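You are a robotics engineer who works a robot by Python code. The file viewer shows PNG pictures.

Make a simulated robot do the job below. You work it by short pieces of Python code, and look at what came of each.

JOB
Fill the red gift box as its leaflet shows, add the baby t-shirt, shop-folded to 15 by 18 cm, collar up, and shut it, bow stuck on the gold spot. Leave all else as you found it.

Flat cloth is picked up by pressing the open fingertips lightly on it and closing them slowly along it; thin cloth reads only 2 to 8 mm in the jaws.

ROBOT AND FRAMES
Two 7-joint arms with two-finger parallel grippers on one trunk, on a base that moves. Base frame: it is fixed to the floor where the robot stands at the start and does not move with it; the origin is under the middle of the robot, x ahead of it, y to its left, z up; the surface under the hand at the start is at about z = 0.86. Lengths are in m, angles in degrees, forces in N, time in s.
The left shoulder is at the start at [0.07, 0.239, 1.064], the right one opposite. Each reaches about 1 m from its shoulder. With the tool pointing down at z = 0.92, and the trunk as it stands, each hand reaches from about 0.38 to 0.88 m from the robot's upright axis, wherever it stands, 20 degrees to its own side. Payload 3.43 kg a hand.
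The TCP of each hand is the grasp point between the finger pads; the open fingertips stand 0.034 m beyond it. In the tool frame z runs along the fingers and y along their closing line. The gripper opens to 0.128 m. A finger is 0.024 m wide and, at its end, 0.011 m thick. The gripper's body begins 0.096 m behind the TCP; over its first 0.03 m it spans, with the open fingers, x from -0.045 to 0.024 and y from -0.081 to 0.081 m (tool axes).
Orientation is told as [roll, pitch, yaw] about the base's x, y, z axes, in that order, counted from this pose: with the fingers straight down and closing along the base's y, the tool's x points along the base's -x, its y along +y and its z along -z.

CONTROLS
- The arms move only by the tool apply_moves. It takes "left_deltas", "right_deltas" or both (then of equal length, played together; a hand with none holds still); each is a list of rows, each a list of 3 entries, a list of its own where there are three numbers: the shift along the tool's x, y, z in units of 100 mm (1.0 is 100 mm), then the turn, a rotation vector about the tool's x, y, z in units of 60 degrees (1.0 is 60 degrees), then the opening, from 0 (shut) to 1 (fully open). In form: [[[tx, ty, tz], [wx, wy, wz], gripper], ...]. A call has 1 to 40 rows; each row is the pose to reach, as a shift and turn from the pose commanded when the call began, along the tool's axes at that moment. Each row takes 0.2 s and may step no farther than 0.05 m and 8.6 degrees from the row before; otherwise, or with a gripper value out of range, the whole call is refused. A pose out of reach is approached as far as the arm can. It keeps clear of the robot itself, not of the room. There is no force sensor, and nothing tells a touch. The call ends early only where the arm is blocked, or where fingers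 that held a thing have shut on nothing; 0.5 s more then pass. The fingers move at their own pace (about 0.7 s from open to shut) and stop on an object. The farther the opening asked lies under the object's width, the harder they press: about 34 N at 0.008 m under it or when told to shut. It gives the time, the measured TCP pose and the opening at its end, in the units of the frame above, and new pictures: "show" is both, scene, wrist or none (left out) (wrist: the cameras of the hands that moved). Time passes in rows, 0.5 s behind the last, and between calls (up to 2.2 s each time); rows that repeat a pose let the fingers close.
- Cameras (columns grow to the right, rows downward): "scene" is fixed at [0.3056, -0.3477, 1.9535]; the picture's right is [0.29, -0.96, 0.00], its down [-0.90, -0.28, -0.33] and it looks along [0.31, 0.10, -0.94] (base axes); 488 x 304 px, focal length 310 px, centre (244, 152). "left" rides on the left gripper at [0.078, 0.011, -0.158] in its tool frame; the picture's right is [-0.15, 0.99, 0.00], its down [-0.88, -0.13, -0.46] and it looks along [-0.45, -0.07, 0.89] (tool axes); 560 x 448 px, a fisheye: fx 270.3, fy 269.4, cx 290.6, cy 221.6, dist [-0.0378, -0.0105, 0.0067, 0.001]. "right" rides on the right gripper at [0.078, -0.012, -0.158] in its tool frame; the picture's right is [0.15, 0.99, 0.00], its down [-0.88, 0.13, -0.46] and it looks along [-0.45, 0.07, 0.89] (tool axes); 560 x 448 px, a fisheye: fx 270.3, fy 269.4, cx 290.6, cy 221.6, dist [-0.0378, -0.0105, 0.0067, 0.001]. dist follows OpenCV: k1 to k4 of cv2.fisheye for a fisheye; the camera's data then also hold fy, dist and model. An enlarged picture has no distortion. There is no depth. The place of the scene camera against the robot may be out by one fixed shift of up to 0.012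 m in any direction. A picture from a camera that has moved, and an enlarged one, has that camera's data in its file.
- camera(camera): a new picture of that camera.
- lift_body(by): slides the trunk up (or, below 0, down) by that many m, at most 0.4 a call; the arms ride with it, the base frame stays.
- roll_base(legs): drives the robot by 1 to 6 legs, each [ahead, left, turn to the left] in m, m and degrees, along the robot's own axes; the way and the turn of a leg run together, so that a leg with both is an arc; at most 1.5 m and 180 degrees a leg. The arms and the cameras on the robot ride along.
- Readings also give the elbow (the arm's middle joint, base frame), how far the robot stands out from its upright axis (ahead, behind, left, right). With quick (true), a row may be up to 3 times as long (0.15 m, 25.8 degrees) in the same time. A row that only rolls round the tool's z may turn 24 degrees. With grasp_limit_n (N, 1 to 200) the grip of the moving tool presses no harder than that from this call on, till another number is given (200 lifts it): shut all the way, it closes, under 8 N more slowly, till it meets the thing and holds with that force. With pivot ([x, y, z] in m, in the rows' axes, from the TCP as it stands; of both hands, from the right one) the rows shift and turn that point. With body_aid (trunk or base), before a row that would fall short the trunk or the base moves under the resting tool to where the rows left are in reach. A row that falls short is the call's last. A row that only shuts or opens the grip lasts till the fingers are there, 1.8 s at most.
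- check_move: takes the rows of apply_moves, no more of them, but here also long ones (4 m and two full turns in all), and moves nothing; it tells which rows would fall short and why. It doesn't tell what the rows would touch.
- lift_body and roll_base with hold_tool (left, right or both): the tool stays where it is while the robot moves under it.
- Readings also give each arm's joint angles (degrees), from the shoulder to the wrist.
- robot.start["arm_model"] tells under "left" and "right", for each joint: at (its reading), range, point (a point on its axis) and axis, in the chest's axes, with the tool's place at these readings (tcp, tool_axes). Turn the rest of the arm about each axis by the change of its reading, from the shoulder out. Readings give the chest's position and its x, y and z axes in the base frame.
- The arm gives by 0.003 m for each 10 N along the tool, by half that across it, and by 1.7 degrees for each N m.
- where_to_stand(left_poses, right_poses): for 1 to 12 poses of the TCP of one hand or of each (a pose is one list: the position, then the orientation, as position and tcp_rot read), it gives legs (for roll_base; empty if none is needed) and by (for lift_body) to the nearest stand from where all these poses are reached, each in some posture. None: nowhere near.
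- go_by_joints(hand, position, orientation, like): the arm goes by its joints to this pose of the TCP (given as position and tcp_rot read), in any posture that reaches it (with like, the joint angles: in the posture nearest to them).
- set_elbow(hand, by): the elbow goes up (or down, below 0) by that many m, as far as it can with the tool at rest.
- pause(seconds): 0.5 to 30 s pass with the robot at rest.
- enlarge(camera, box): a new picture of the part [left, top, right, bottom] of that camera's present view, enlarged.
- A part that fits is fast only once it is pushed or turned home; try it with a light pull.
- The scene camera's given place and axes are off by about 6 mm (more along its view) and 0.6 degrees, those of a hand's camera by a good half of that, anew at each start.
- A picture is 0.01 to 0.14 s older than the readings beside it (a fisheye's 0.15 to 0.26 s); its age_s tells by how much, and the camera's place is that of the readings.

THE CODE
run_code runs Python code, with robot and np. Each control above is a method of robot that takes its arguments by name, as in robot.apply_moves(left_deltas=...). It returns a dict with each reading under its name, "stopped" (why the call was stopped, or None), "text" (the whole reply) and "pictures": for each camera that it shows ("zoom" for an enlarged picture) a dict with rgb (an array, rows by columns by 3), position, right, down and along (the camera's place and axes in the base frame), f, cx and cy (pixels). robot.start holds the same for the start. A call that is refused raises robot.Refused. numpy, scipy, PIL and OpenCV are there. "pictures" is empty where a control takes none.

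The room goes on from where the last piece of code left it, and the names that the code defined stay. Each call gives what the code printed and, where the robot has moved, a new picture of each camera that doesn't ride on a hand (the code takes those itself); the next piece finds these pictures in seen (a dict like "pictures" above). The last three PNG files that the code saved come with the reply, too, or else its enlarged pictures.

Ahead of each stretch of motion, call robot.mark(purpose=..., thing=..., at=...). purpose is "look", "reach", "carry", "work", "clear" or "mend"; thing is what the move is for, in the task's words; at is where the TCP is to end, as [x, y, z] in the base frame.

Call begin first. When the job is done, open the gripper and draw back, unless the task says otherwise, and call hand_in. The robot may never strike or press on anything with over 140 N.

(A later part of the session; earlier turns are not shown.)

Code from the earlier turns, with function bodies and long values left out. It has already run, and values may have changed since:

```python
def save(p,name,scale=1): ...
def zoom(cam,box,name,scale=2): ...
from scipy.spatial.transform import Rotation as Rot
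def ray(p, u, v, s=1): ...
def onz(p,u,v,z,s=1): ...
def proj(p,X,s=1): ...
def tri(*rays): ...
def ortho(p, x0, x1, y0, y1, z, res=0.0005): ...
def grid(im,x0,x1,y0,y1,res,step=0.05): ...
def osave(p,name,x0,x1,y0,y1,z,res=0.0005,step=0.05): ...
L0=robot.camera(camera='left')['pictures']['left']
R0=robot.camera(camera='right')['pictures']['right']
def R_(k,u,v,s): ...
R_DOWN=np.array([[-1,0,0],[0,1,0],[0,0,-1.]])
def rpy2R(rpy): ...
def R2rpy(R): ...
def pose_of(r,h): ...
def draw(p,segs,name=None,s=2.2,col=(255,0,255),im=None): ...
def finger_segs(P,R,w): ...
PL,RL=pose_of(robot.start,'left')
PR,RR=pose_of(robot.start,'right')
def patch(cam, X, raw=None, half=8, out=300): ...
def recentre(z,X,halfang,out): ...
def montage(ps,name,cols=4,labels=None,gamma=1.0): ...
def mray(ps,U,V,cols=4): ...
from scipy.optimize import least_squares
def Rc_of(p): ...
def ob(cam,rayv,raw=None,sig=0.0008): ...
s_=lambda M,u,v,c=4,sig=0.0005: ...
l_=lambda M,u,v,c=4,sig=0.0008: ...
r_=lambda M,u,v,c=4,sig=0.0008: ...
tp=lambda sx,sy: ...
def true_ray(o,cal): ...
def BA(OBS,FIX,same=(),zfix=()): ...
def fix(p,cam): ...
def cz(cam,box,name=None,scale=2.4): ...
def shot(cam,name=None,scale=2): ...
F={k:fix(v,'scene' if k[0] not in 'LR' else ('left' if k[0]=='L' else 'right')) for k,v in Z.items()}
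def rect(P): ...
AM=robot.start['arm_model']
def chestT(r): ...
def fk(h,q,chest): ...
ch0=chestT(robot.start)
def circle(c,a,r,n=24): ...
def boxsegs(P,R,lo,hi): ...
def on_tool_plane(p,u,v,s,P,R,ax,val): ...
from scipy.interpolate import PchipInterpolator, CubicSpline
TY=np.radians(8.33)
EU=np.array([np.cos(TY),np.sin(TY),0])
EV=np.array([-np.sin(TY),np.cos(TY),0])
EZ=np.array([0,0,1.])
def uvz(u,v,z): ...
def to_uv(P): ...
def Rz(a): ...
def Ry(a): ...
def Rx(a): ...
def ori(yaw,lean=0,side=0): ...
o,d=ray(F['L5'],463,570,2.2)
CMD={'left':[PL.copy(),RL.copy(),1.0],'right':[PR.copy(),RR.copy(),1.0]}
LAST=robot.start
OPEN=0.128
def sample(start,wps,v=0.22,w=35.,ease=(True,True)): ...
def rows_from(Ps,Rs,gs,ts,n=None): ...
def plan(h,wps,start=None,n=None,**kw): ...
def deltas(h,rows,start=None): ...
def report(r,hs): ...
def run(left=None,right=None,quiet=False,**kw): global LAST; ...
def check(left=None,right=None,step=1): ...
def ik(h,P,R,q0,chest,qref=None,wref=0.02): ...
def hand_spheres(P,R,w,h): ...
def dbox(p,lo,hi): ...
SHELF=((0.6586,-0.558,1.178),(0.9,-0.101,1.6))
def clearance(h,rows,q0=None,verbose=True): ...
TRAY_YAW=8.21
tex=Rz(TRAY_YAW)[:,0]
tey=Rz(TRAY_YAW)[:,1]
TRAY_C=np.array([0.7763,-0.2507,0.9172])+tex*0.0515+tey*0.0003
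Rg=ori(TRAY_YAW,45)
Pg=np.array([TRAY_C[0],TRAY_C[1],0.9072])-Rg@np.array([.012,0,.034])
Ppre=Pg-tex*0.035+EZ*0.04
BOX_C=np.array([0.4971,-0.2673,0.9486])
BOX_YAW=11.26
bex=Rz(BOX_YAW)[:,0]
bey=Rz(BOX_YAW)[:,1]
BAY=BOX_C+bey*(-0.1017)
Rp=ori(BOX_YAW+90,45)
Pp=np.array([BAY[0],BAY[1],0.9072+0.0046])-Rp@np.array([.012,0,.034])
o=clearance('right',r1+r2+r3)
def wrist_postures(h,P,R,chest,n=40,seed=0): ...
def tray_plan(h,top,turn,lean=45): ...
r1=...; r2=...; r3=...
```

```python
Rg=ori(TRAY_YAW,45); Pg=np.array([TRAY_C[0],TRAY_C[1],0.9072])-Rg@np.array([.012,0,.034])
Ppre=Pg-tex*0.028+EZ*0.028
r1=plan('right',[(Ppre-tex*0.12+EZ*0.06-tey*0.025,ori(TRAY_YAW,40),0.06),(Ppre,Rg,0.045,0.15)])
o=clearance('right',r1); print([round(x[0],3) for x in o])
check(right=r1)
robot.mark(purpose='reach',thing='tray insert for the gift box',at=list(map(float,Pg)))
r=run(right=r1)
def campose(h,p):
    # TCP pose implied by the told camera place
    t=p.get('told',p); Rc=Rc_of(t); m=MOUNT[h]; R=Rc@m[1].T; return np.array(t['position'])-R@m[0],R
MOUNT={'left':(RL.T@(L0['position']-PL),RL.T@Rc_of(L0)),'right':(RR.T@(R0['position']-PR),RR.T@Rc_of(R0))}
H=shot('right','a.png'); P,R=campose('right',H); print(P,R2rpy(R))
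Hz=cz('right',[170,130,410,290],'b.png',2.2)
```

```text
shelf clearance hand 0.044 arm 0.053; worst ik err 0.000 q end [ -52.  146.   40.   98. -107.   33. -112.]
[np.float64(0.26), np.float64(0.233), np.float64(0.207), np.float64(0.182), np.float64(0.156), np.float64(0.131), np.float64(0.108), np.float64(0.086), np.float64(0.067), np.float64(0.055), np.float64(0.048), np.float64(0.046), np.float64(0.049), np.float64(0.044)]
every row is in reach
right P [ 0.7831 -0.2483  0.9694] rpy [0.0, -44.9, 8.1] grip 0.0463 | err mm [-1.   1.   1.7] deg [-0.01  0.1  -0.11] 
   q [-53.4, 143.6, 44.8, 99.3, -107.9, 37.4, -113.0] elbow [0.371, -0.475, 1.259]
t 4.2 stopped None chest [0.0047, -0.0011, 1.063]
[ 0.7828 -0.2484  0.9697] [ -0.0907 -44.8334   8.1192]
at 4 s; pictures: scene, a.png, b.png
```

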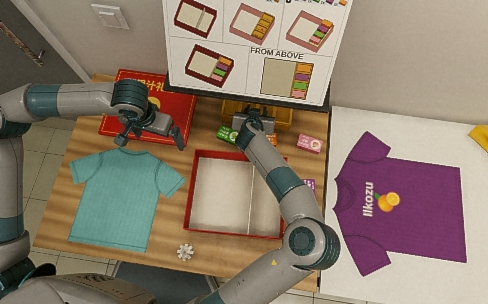

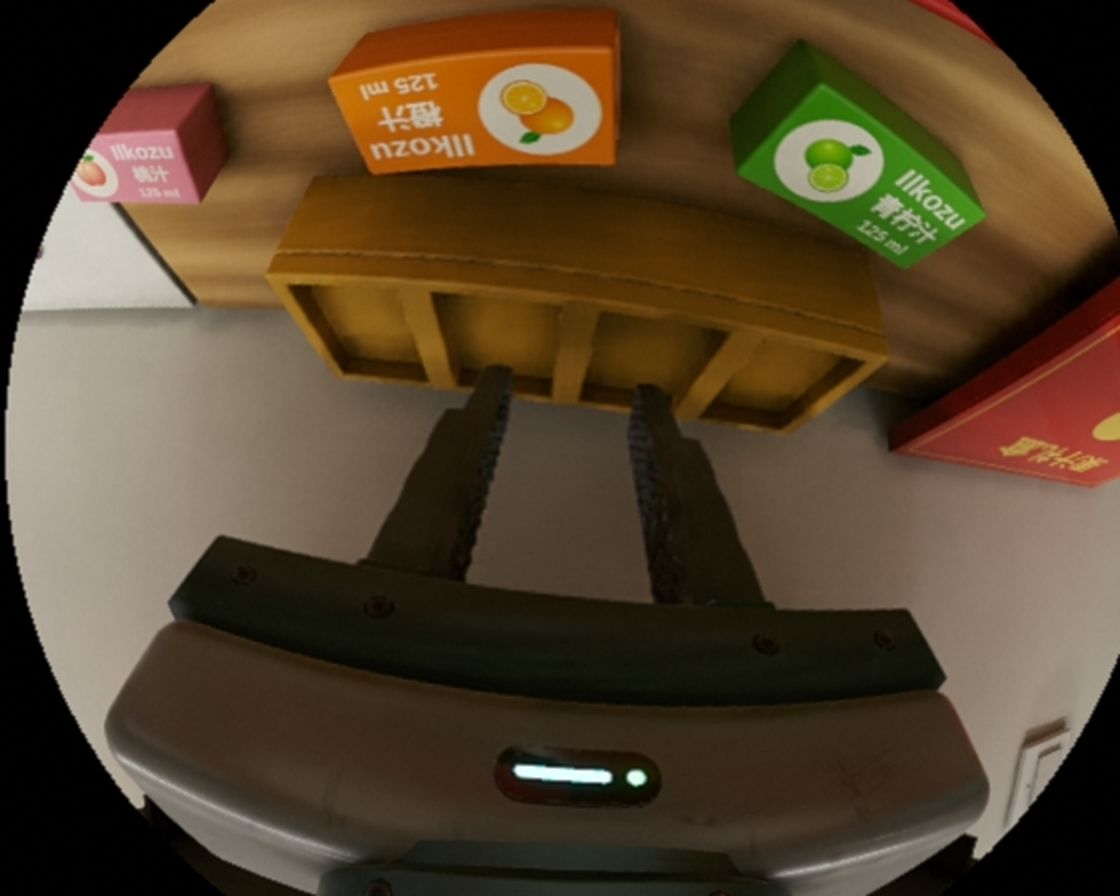

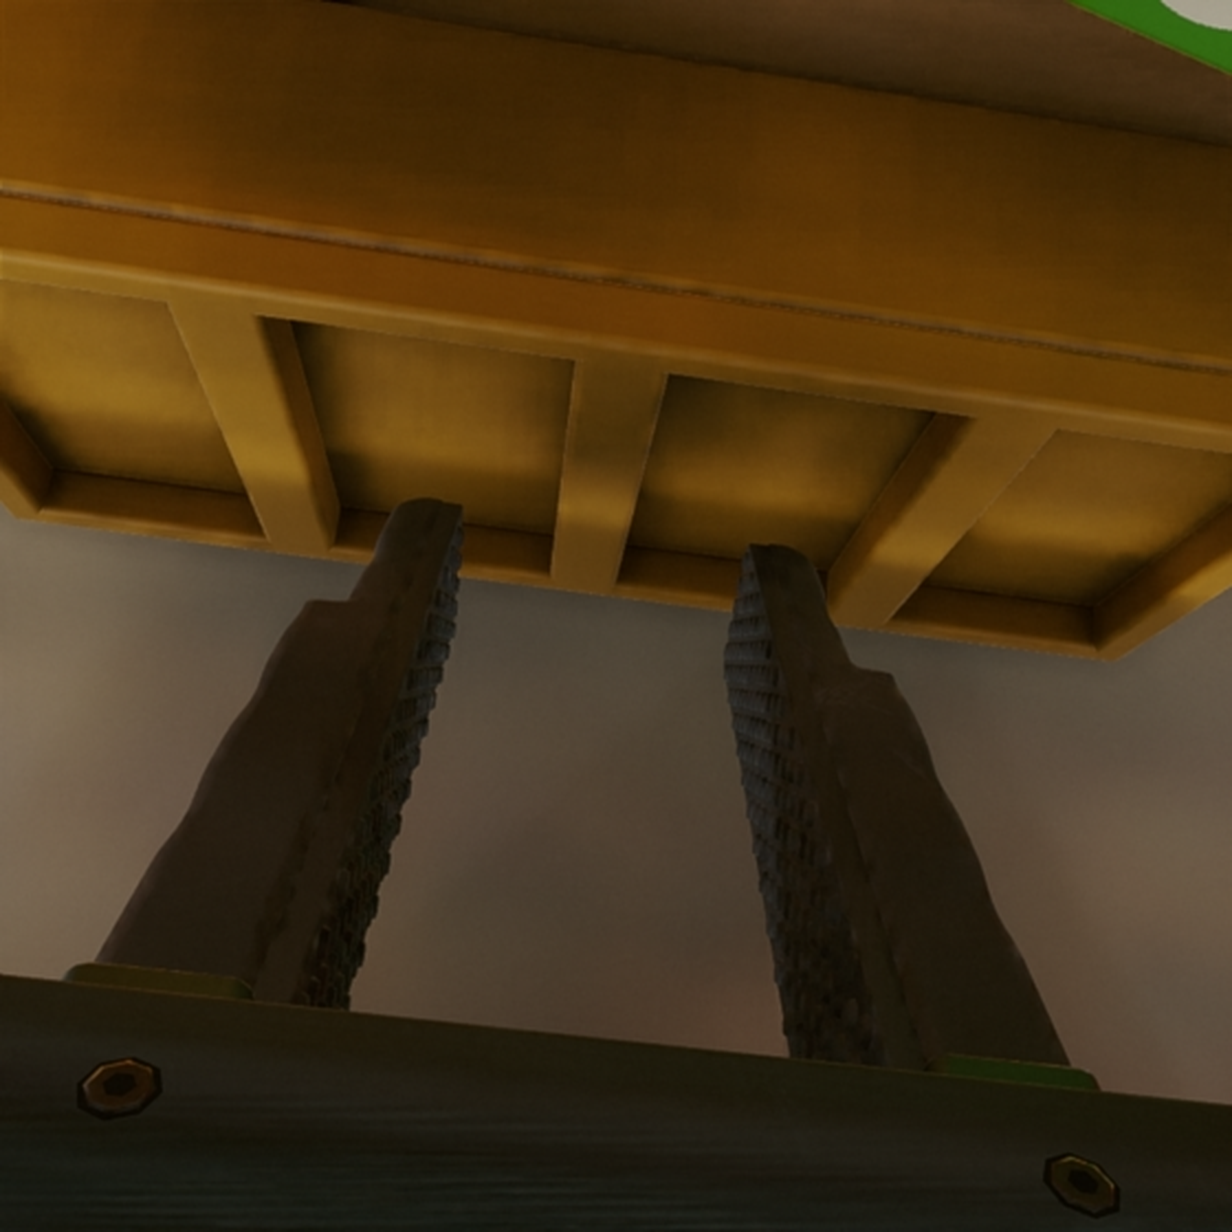

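```python
def tray_segs(C,R,W=0.103,L=0.2586):
    # C: centre of top face; R: columns = (width dir, length dir, up)
    segs=boxsegs(C,R,(-W/2,-L/2,-0.057),(W/2,L/2,0))
    for i in range(4):
        y0=(i-1.5)*0.0641
        segs+=boxsegs(C,R,(-W/2+.0064,y0-.025,-0.0112),(W/2-.0064,y0+.025,0))
    return segs
def bright(p,g=0.6):
    q=dict(p); q['rgb']=(255*(p['rgb']/255.)**g).astype(np.uint8); return q
Hw=cz('right',[130,110,450,230])
draw(bright(Hz),tray_segs(TRAY_C,Rz(TRAY_YAW))+finger_segs(P,R,0.0463),'a.png')
draw(bright(Hw),tray_segs(TRAY_C,Rz(TRAY_YAW)),'b.png')
def rel(X): return np.round([(X-TRAY_C)@tex*1000,(X-TRAY_C)@tey*1000,X[2]*1000],1)
print('rib near',rel(tri(ray(Hz,574,360,2.2),ray(F['t2'],252,500,2.8))[0]),rel(tri(ray(Hz,668,374,2.2),ray(F['t2'],166,488,2.8))[0]))
for u,v in ((574,360),(668,374),(551,578),(616,586),(1116,659),(16,517)): print(u,v,rel(onz(Hz,u,v,0.9172,2.2)))
for u,v in ((554,536),(627,548),(1092,606),(54,472)): print(u,v,rel(onz(Hz,u,v,0.906,2.2)))
```

```text
rib near [-45.3  -7.5 917.6] [-45.4   7.1 917.7]
574 360 [-44.7  -7.9 917.2]
668 374 [-44.5   7.2 917.2]
551 578 [ 46.1  -7.5 917.2]
616 586 [ 45.8   7.6 917.2]
1116 659 [ 50.5 129.  917.2]
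16 517 [  51.4 -129.4  917.2]
554 536 [ 47.7  -8.  906. ]
627 548 [ 48.9   9.3 906. ]
1092 606 [ 46.8 121.4 906. ]
54 472 [  49.  -122.8  906. ]
at 4 s; pictures: a.png, b.png
```

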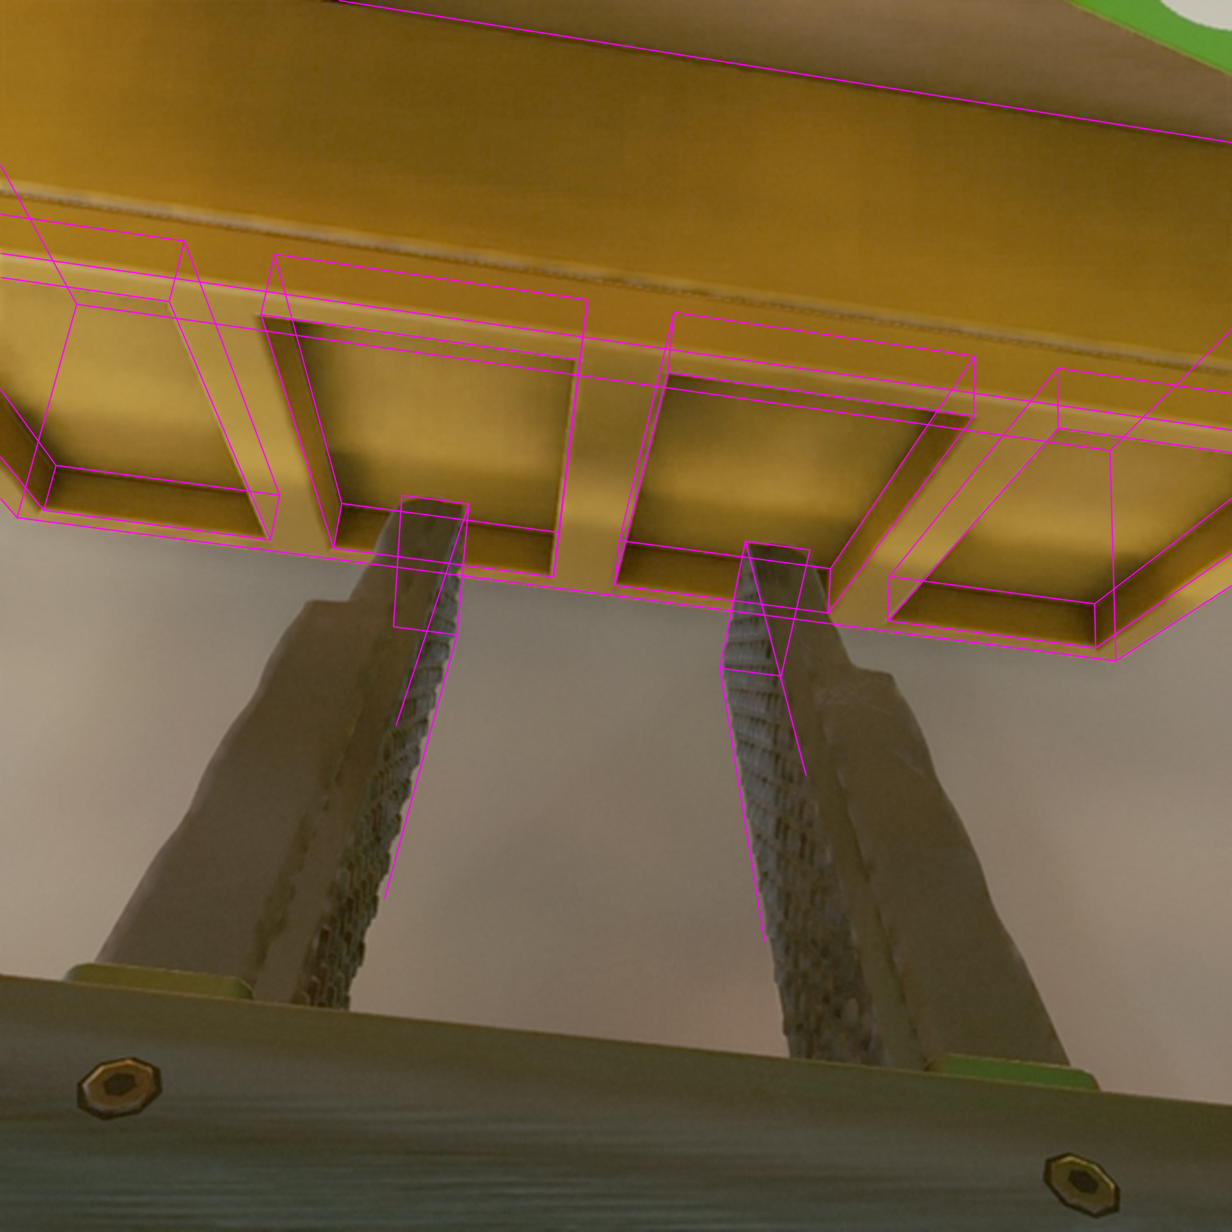

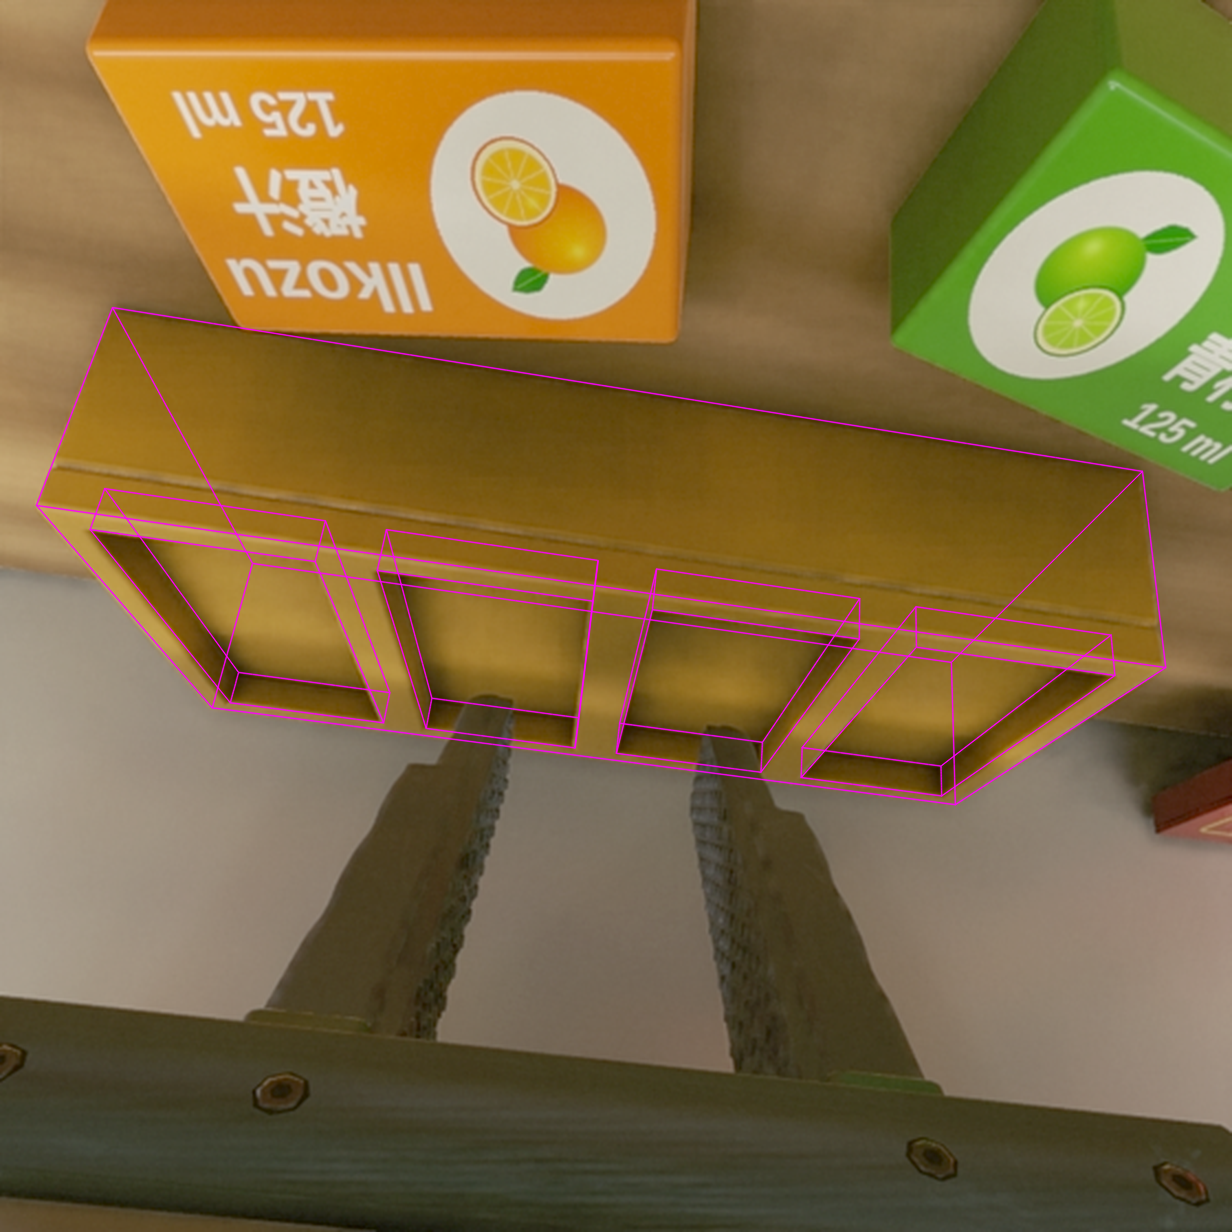

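```python
def sync(h,p=None):
    p=p or shot(h); P,R=campose(h,p); P2,R2=pose_of(LAST,h)
    print('sync',h,np.round((P-CMD[h][0])*1000,1),'reading-cam',np.round((P2-P)*1000,1))
    CMD[h][0]=P; CMD[h][1]=R
sync('right',H)
Pg=np.array([TRAY_C[0],TRAY_C[1],0.9070])-Rg@np.array([.012,0,.034])-tey*0.0002
r2=plan('right',[(Pg,Rg,0.036,0.06)])
r=run(right=r2)
robot.mark(purpose='reach',thing='tray insert for the gift box',at=list(map(float,Pg)))
r=run(right=[(Pg,Rg,0.0)],grasp_limit_n=20)
H1=cz('right',[130,110,450,260]); P,R=campose('right',H1); print(P-Pg)
draw(bright(H1),tray_segs(TRAY_C,Rz(TRAY_YAW)),'a.png')
```

```text
sync right [-1.3  0.8  2. ] reading-cam [ 0.3  0.1 -0.3]
right P [ 0.8123 -0.2453  0.9395] rpy [0.4, -45.1, 7.8] grip 0.0362 | err mm [ 0.4  0.2 -0. ] deg [ 0.29 -0.06 -0.13] 
   q [-58.0, 146.1, 44.5, 93.8, -109.1, 34.0, -113.0] elbow [0.395, -0.46, 1.239]
t 5.8 stopped None chest [0.0048, -0.001, 1.063]
right P [ 0.8123 -0.2452  0.9396] rpy [0.2, -45.0, 8.0] grip 0.0144 | err mm [0.4 0.3 0.1] deg [ 0.14  0.02 -0.07] 
   q [-57.9, 146.2, 44.4, 93.7, -109.0, 34.1, -113.0] elbow [0.395, -0.459, 1.24]
t 6.9 stopped None chest [0.0048, -0.001, 1.063]
[0.0001 0.0003 0.0005]
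at 7 s; pictures: scene, a.png
```

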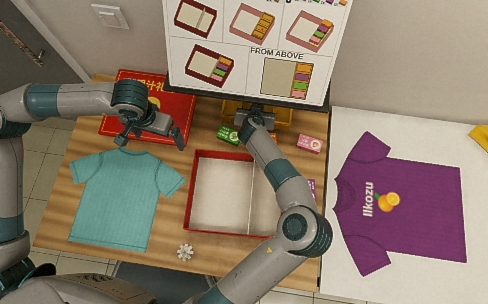

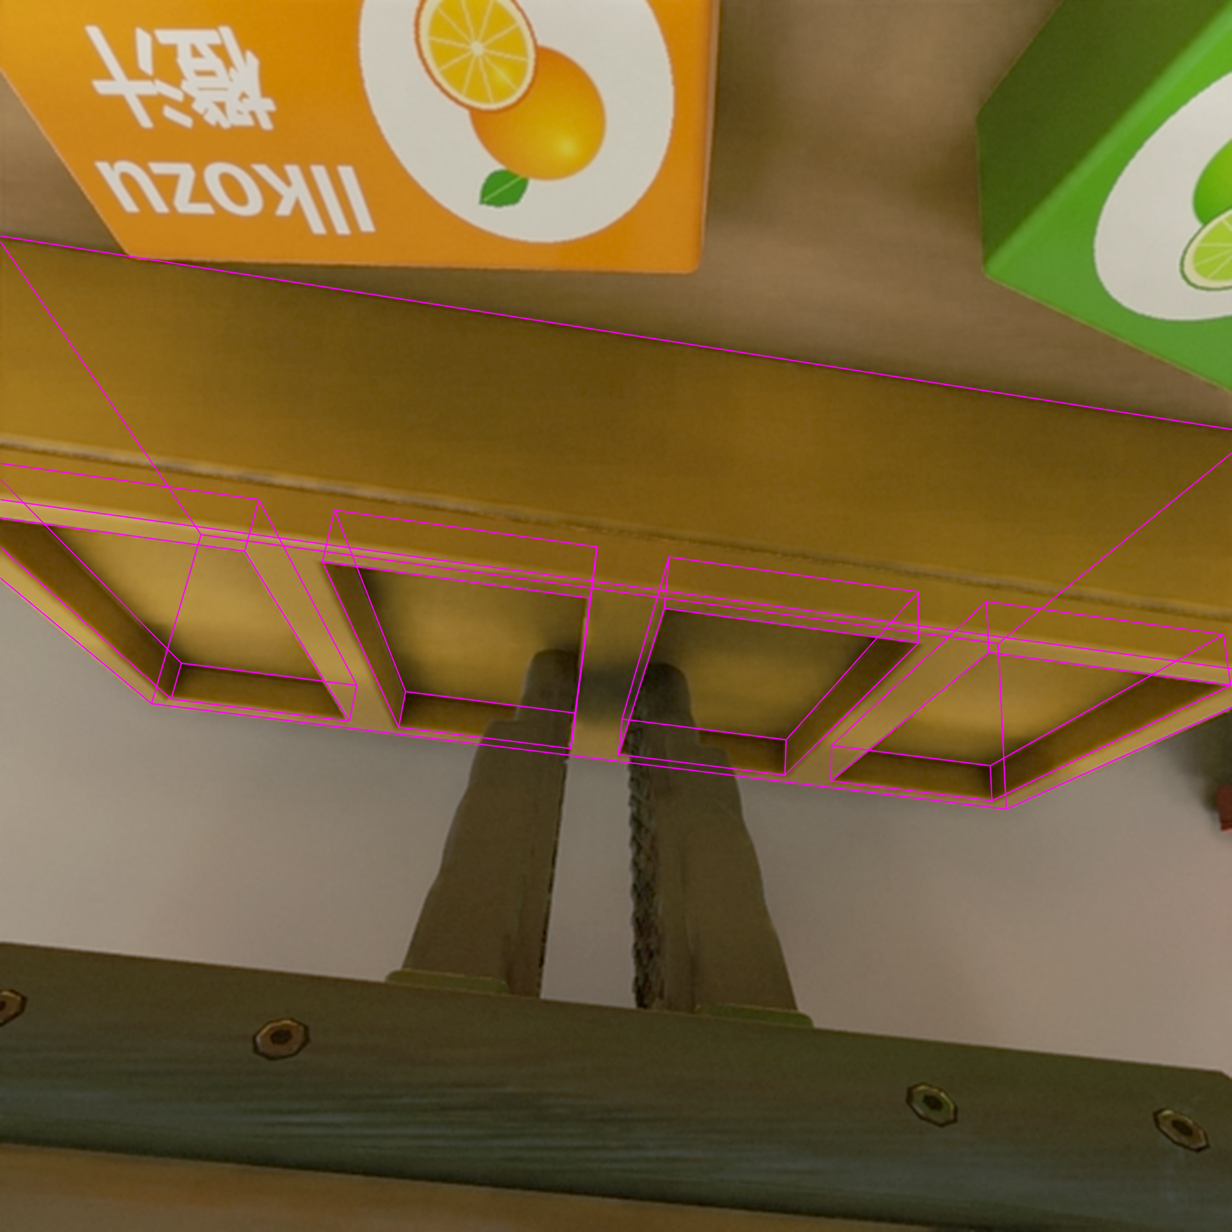

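```python
Ph,Rh=campose('right',H1); TIH=(Rh.T@(TRAY_C-Ph),Rh.T@Rz(TRAY_YAW))
Rp=ori(BOX_YAW-90,45); Rt=Rp@TIH[1]
Pp=np.array([BAY[0],BAY[1],0.9218])-Rp@TIH[0]; print(Pp)
ra=plan('right',[(Pg+EZ*.012,Rg,0,0.05),(Pg+EZ*.040-tex*.016,Rg,0,0.08)])
rb=plan('right',[(Pg+EZ*.068-tex*.072,Rg,0,0.14),(Pg+EZ*.108-tex*.135,ori(TRAY_YAW-4,45),0,0.16),(Pp+EZ*.112+bex*0.04+bey*0.035,ori(BOX_YAW-62,45),0,.16),(Pp+EZ*.094,Rp,0,0.1)],start=ra[-1],w=30)
o=clearance('right',ra+rb); print([round(float(x[0]),3) for x in o])
check(right=ra+rb)
robot.mark(purpose='carry',thing='tray insert for the gift box',at=list(map(float,Pp)))
r=run(right=ra)
H2=cz('right',[130,110,450,260]); P,R=campose('right',H2)
draw(bright(H2),tray_segs(P+R@TIH[0],R@TIH[1]),'a.png')
```

```text
[ 0.514  -0.352   0.9447]
shelf clearance hand 0.026 arm 0.035; worst ik err 0.000 q end [-39. 146.  48. 122. -83. 102. -33.]
[0.037, 0.031, 0.026, 0.027, 0.028, 0.036, 0.036, 0.042, 0.048, 0.064, 0.082, 0.099, 0.113, 0.119, 0.123, 0.125, 0.126, 0.126, 0.125, 0.125, 0.125, 0.125, 0.123, 0.119, 0.117]
every row is in reach
right P [ 0.7965 -0.2472  0.9794] rpy [0.2, -45.0, 8.0] grip 0.0144 | err mm [ 0.5  0.6 -0.1] deg [ 0.14  0.02 -0.07] 
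   q [-53.7, 144.6, 45.3, 96.2, -104.6, 36.8, -116.4] elbow [0.376, -0.468, 1.261]
t 8.5 stopped None chest [0.0049, -0.001, 1.0643]
at 8 s; pictures: scene, a.png
```

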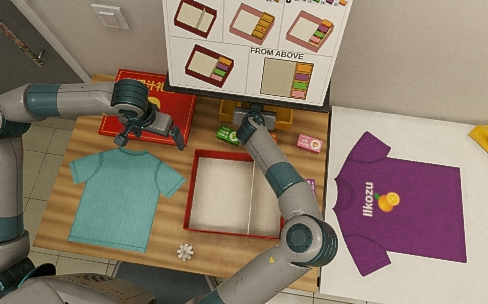

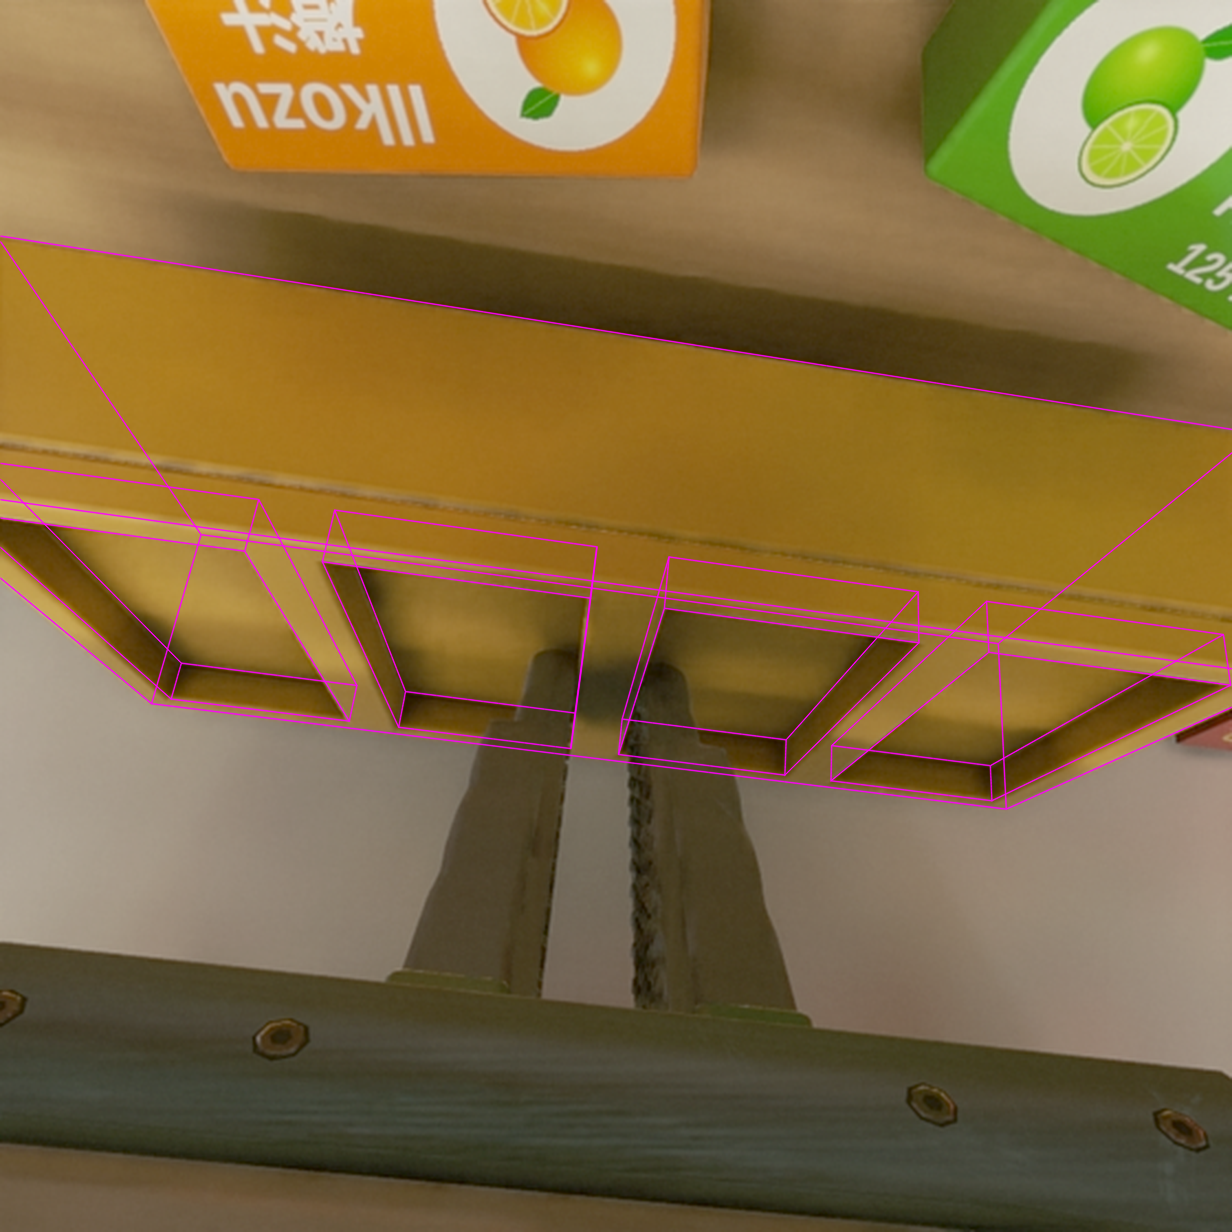

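```python
r=run(right=rb)
def box_segs(C=None,yaw=None):
    C=BOX_C if C is None else C; R=Rz(BOX_YAW if yaw is None else yaw)
    return boxsegs(C,R,(-.1309,-.1546,-.084),(.1309,.1546,0))+boxsegs(C,R,(-.1339,-.1576,-.0886),(.1339,.1576,0))+boxsegs(C,R,(-.1309,-.0488,-.084),(.1309,-.0458,-.0065))
H3=cz('right',[110,60,470,260]); P,R=campose('right',H3); print(P,R2rpy(R))
im=draw(bright(H3),tray_segs(P+R@TIH[0],R@TIH[1])); draw(H3,box_segs(),'a.png',col=(0,255,255),im=im)
Sx=cz('scene',[225,140,305,250]); im=draw(Sx,tray_segs(P+R@TIH[0],R@TIH[1]),s=2.8); draw(Sx,box_segs(),'b.png',2.8,col=(0,255,255),im=im)
```

```text
right P [ 0.5145 -0.3529  1.0371] rpy [0.0, -45.0, -78.5] grip 0.0144 | err mm [ 0.5 -0.9 -1.6] deg [-0.    0.    0.24] 
   q [-39.3, 145.9, 48.0, 122.3, -83.0, 102.2, -33.1] elbow [0.32, -0.46, 1.335]
t 13.1 stopped None chest [0.0044, -0.0009, 1.0632]
[ 0.5143 -0.3538  1.0374] [ -0.0421 -44.9166 -78.515 ]
at 13 s; pictures: scene, a.png, b.png
```

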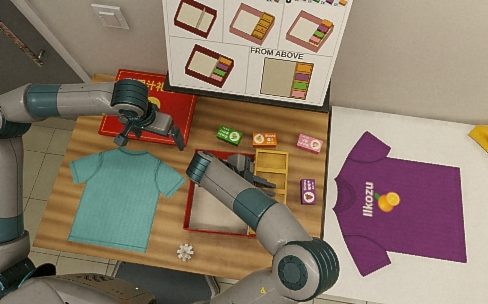

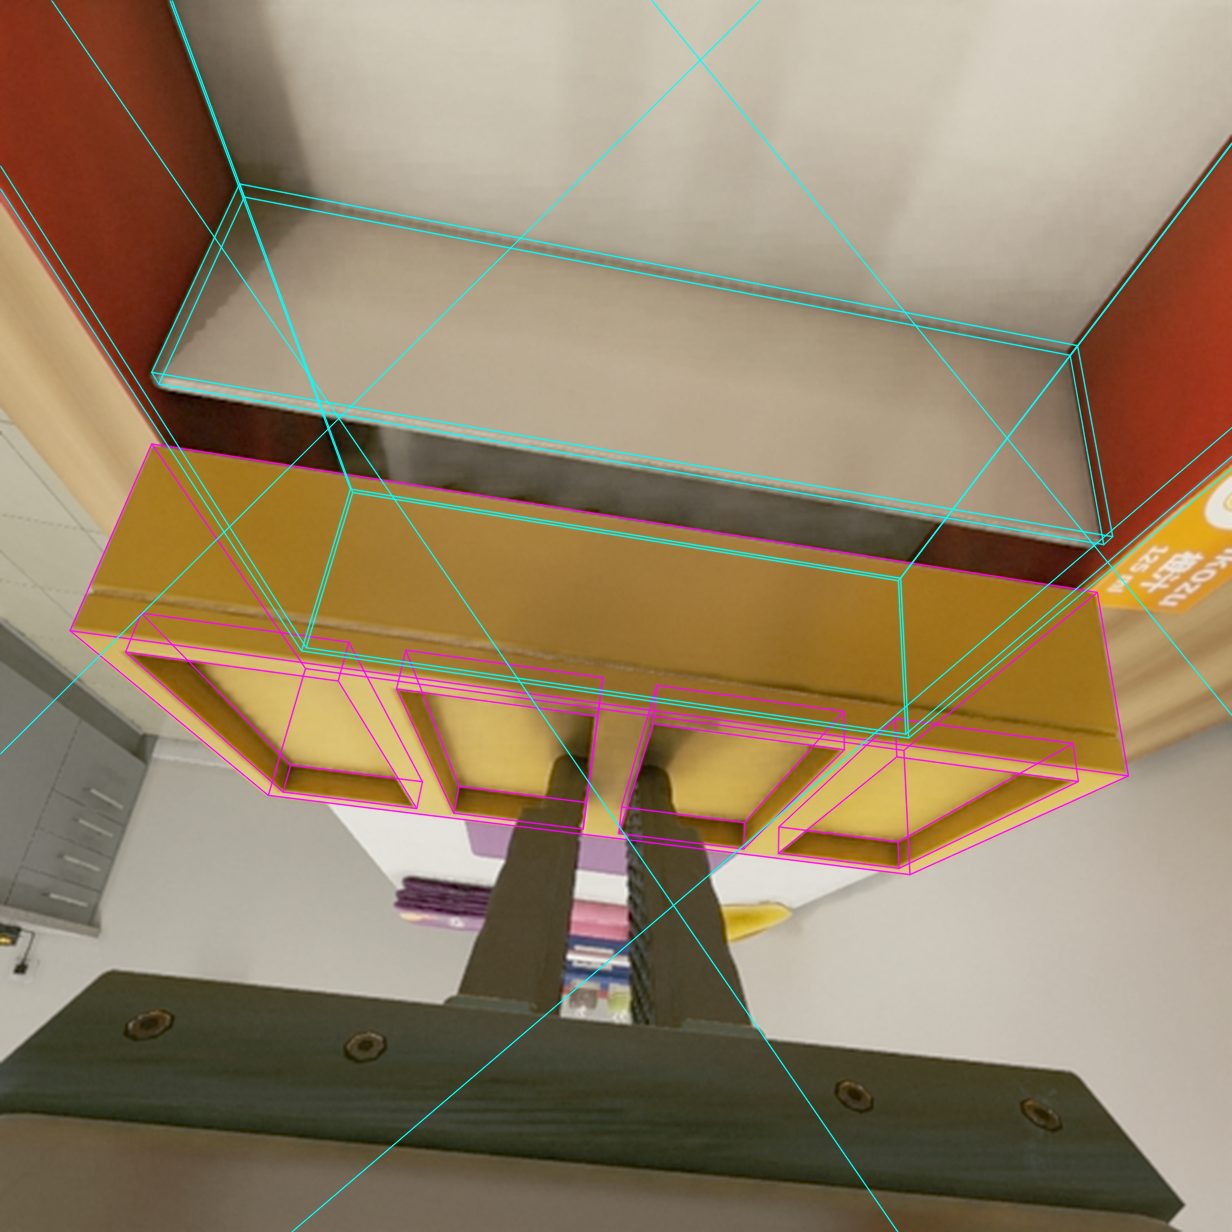

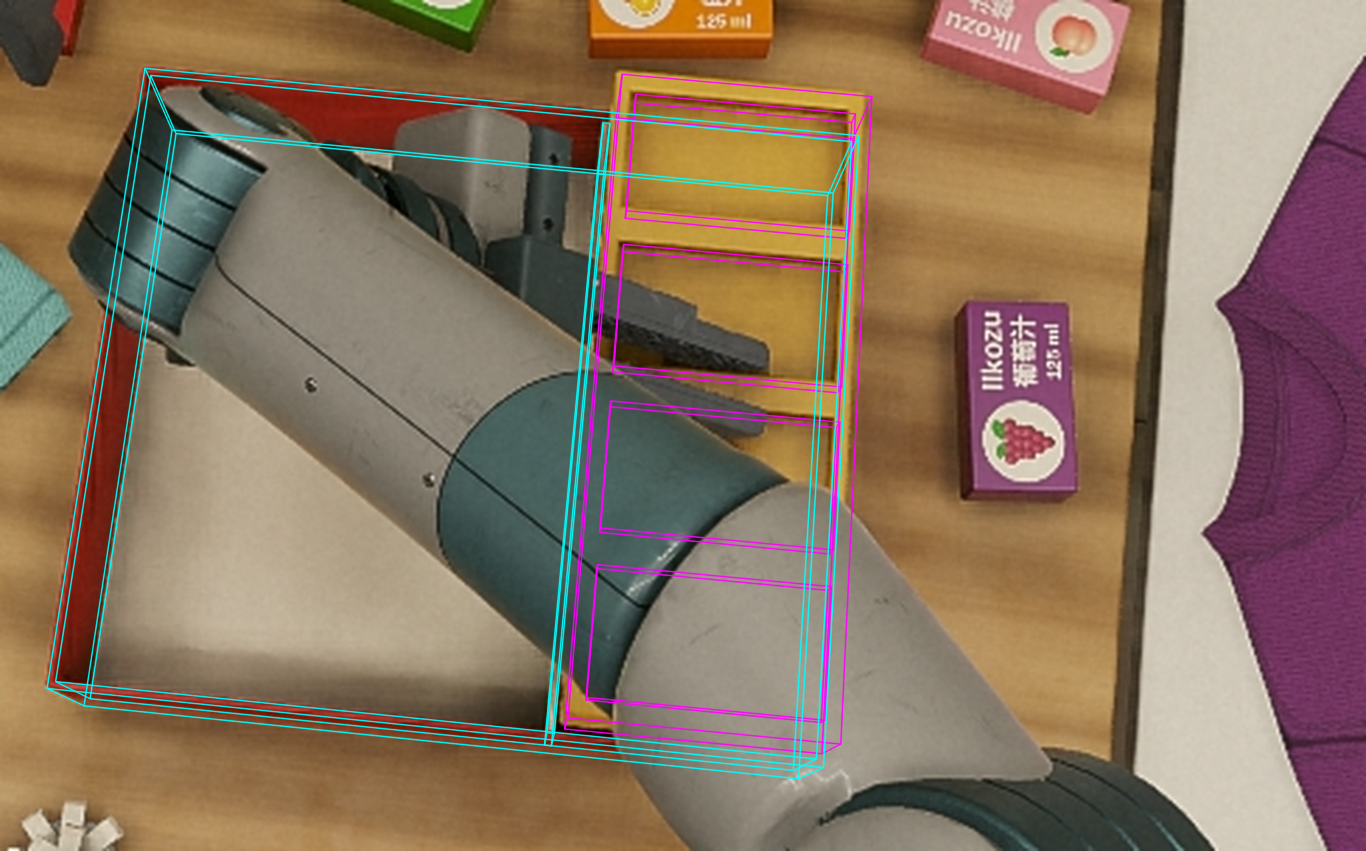

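```python
TC=P+R@TIH[0]; TR=R@TIH[1]
def relb(X): return np.round([(X-BOX_C)@bex*1000,(X-BOX_C)@bey*1000,X[2]*1000],1)
print('pred tray centre',relb(TC),'yaw',np.degrees(np.arctan2(TR[1,1],TR[0,1])))
Sraw=robot.camera(camera='scene')['pictures']['scene']; Hraw=robot.camera(camera='right')['pictures']['right']; Lraw=robot.camera(camera='left')['pictures']['left']
def cpatch(cam,raw,X,half=8,out=400):
    raw=fix(raw,cam); u,v=proj(raw,X)[0]; H_,W_=raw['rgb'].shape[:2]
    hw=max(40 if cam=='scene' else 30,half+4); hh=max(25 if cam=='scene' else 30,half+4)
    box=[int(np.clip(u-hw,0,W_-2*hw)),int(np.clip(v-hh,0,H_-2*hh))]; box+= [int(box[0]+2*hw),int(box[1]+2*hh)]
    return recentre(cz(cam,box),X,half/raw['f'],out)
def ov(p,*sets):
    q=dict(p); im=bright(p,0.7)['rgb'].copy()
    for segs,col in sets: im=draw(p,segs,s=1,col=col,im=im)
    q['rgb']=im; return q
corn=lambda a,b,c: TC+TR@np.array([a*.0515,b*.1293,c])
TS=boxsegs(TC,TR,(-.0515,-.1293,-.057),(.0515,.1293,0)); BS=box_segs()
M=[cpatch('scene',Sraw,corn(-1,1,0),5),cpatch('scene',Sraw,corn(1,1,0),5),cpatch('scene',Sraw,corn(-1,-1,0),5),
   cpatch('right',Hraw,corn(-1,1,-.066),22),cpatch('right',Hraw,corn(-1,-1,-.066),22),cpatch('right',Hraw,corn(-1,0,-.066),22),
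   cpatch('left',Lraw,corn(-1,1,-.066),12),cpatch('left',Lraw,corn(-1,-1,-.066),12),cpatch('scene',Sraw,corn(1,0,0),5)]
montage([ov(p,(TS,(255,0,255)),(BS,(0,255,255))) for p in M],'a.png',3)
montage(M,'b.png',3,gamma=0.7)
```

```text
pred tray centre [  -0.1 -103.5 1014.6] yaw 11.583896643263621
at 13 s; pictures: a.png, b.png
```

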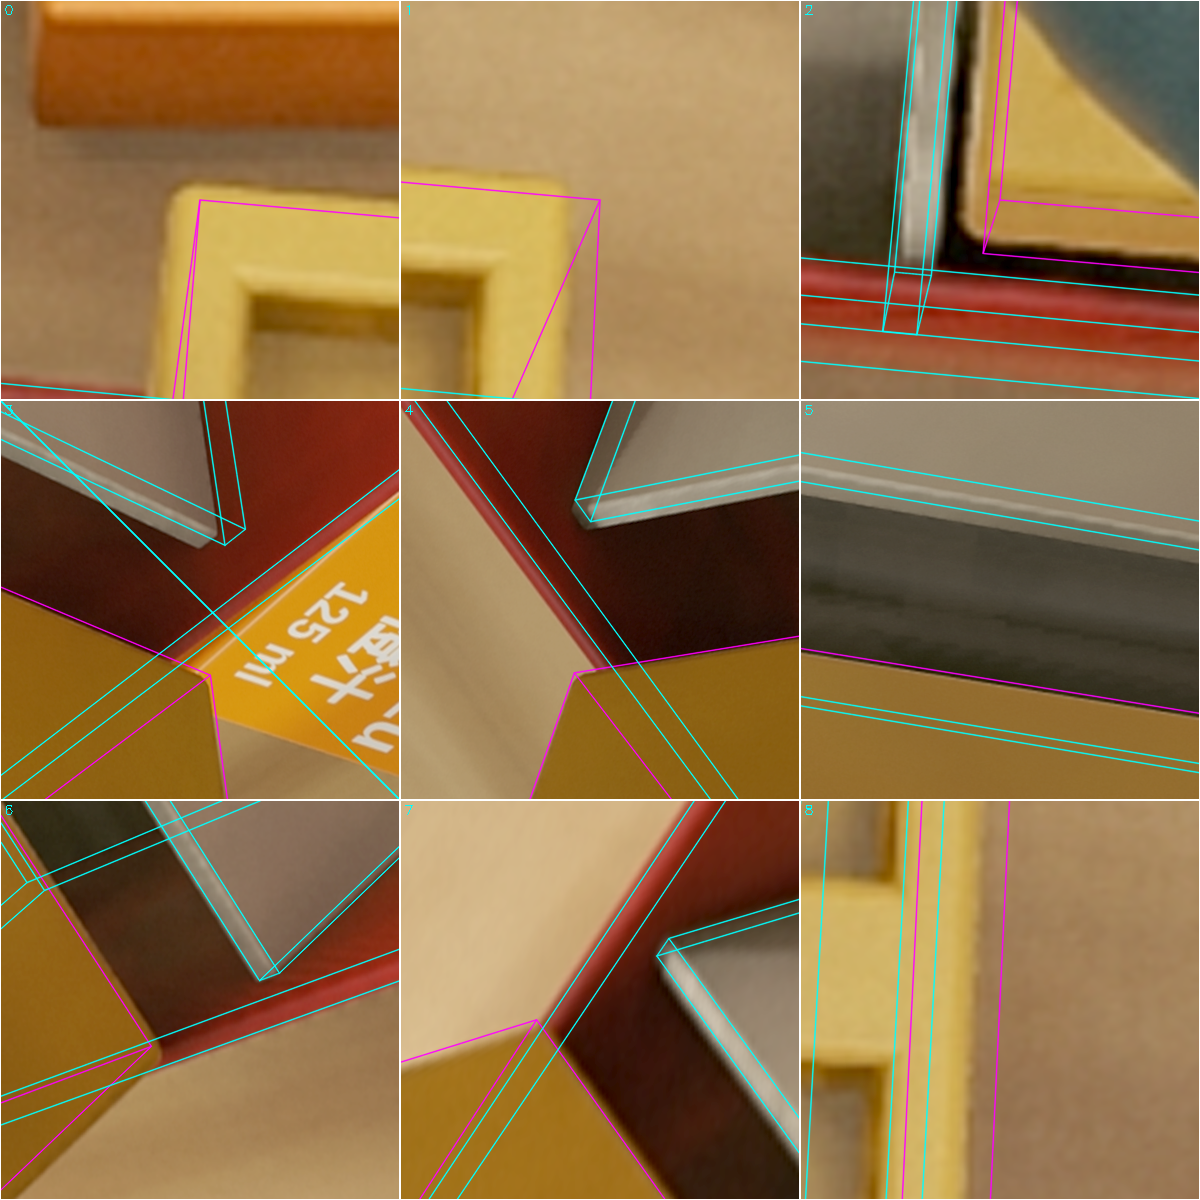

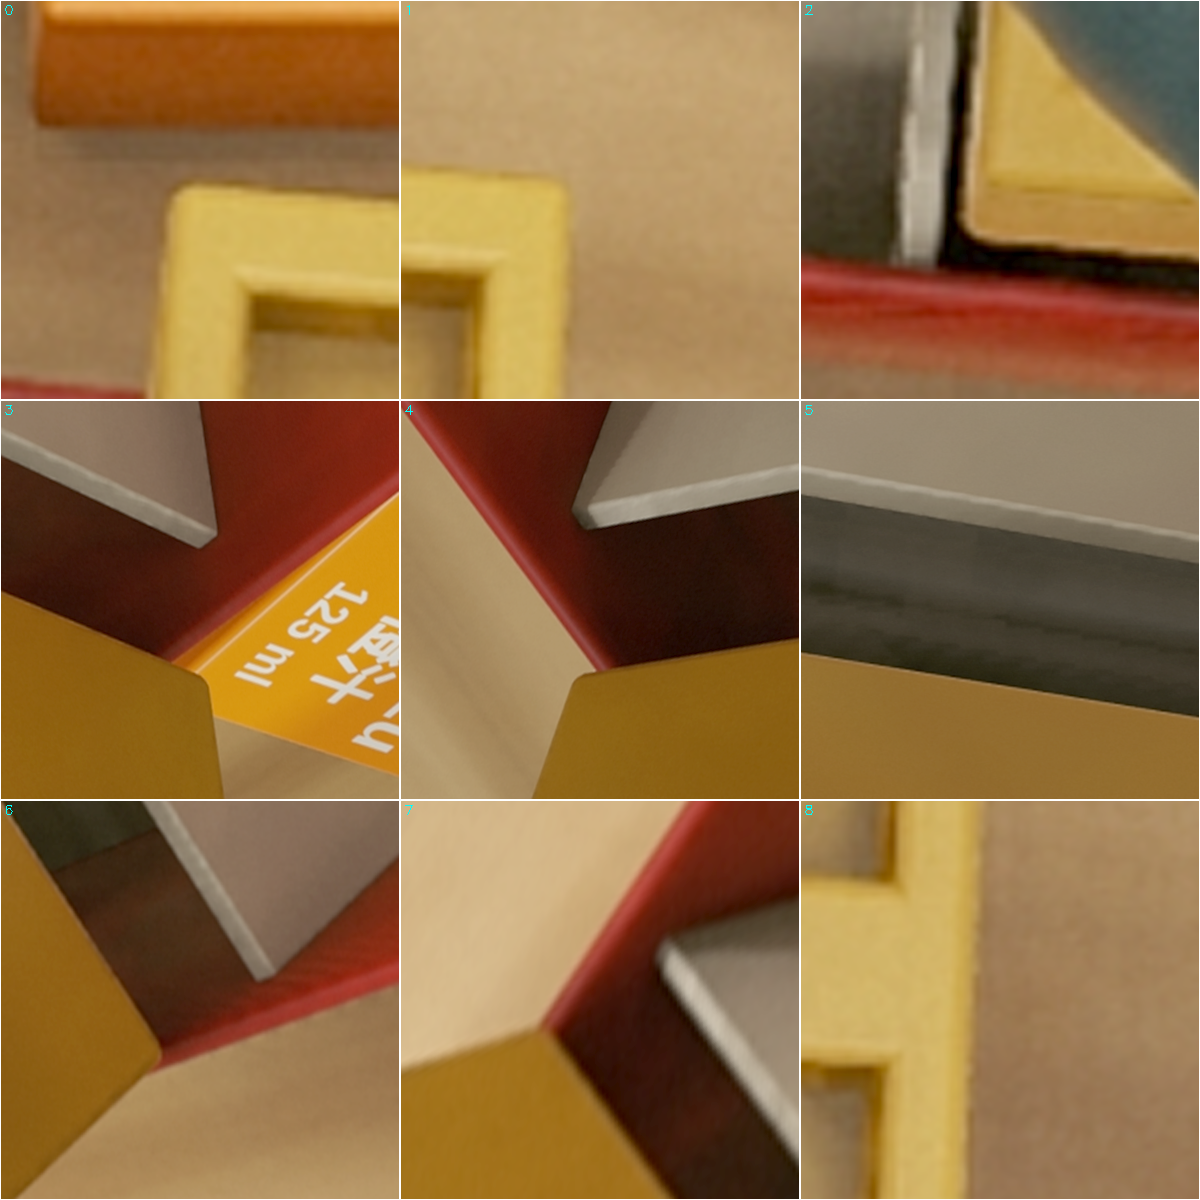

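```python
def adj(h,d,dyaw=0,about=None):
    P,R,g=CMD[h]; about=P if about is None else about
    return about+Rz(dyaw)@(P-about)+np.array(d),Rz(dyaw)@R
Pa,Ra=adj('right',-bex*0.0012-bey*0.0006,-0.35,TC)
rr=plan('right',[(Pa-EZ*0.004,Ra,0,0.02),(Pa-EZ*0.028,Ra,0,0.03)])
r=run(right=rr)
H4=cz('right',[110,60,470,260]); P,R=campose('right',H4); print(P,R2rpy(R))
im=draw(bright(H4),tray_segs(P+R@TIH[0],R@TIH[1])); draw(H4,box_segs(),'a.png',col=(0,255,255),im=im)
```

```text
right P [ 0.5137 -0.3537  1.0095] rpy [0.0, -44.9, -78.9] grip 0.0144 | err mm [ 0.6 -0.9 -1.2] deg [0.1  0.02 0.19] 
   q [-41.6, 146.2, 46.6, 123.7, -84.5, 100.3, -30.0] elbow [0.332, -0.458, 1.325]
t 14.8 stopped None chest [0.0044, -0.001, 1.0632]
[ 0.5136 -0.3546  1.0099] [ -0.1245 -44.8324 -78.9329]
at 15 s; pictures: scene, a.png
```

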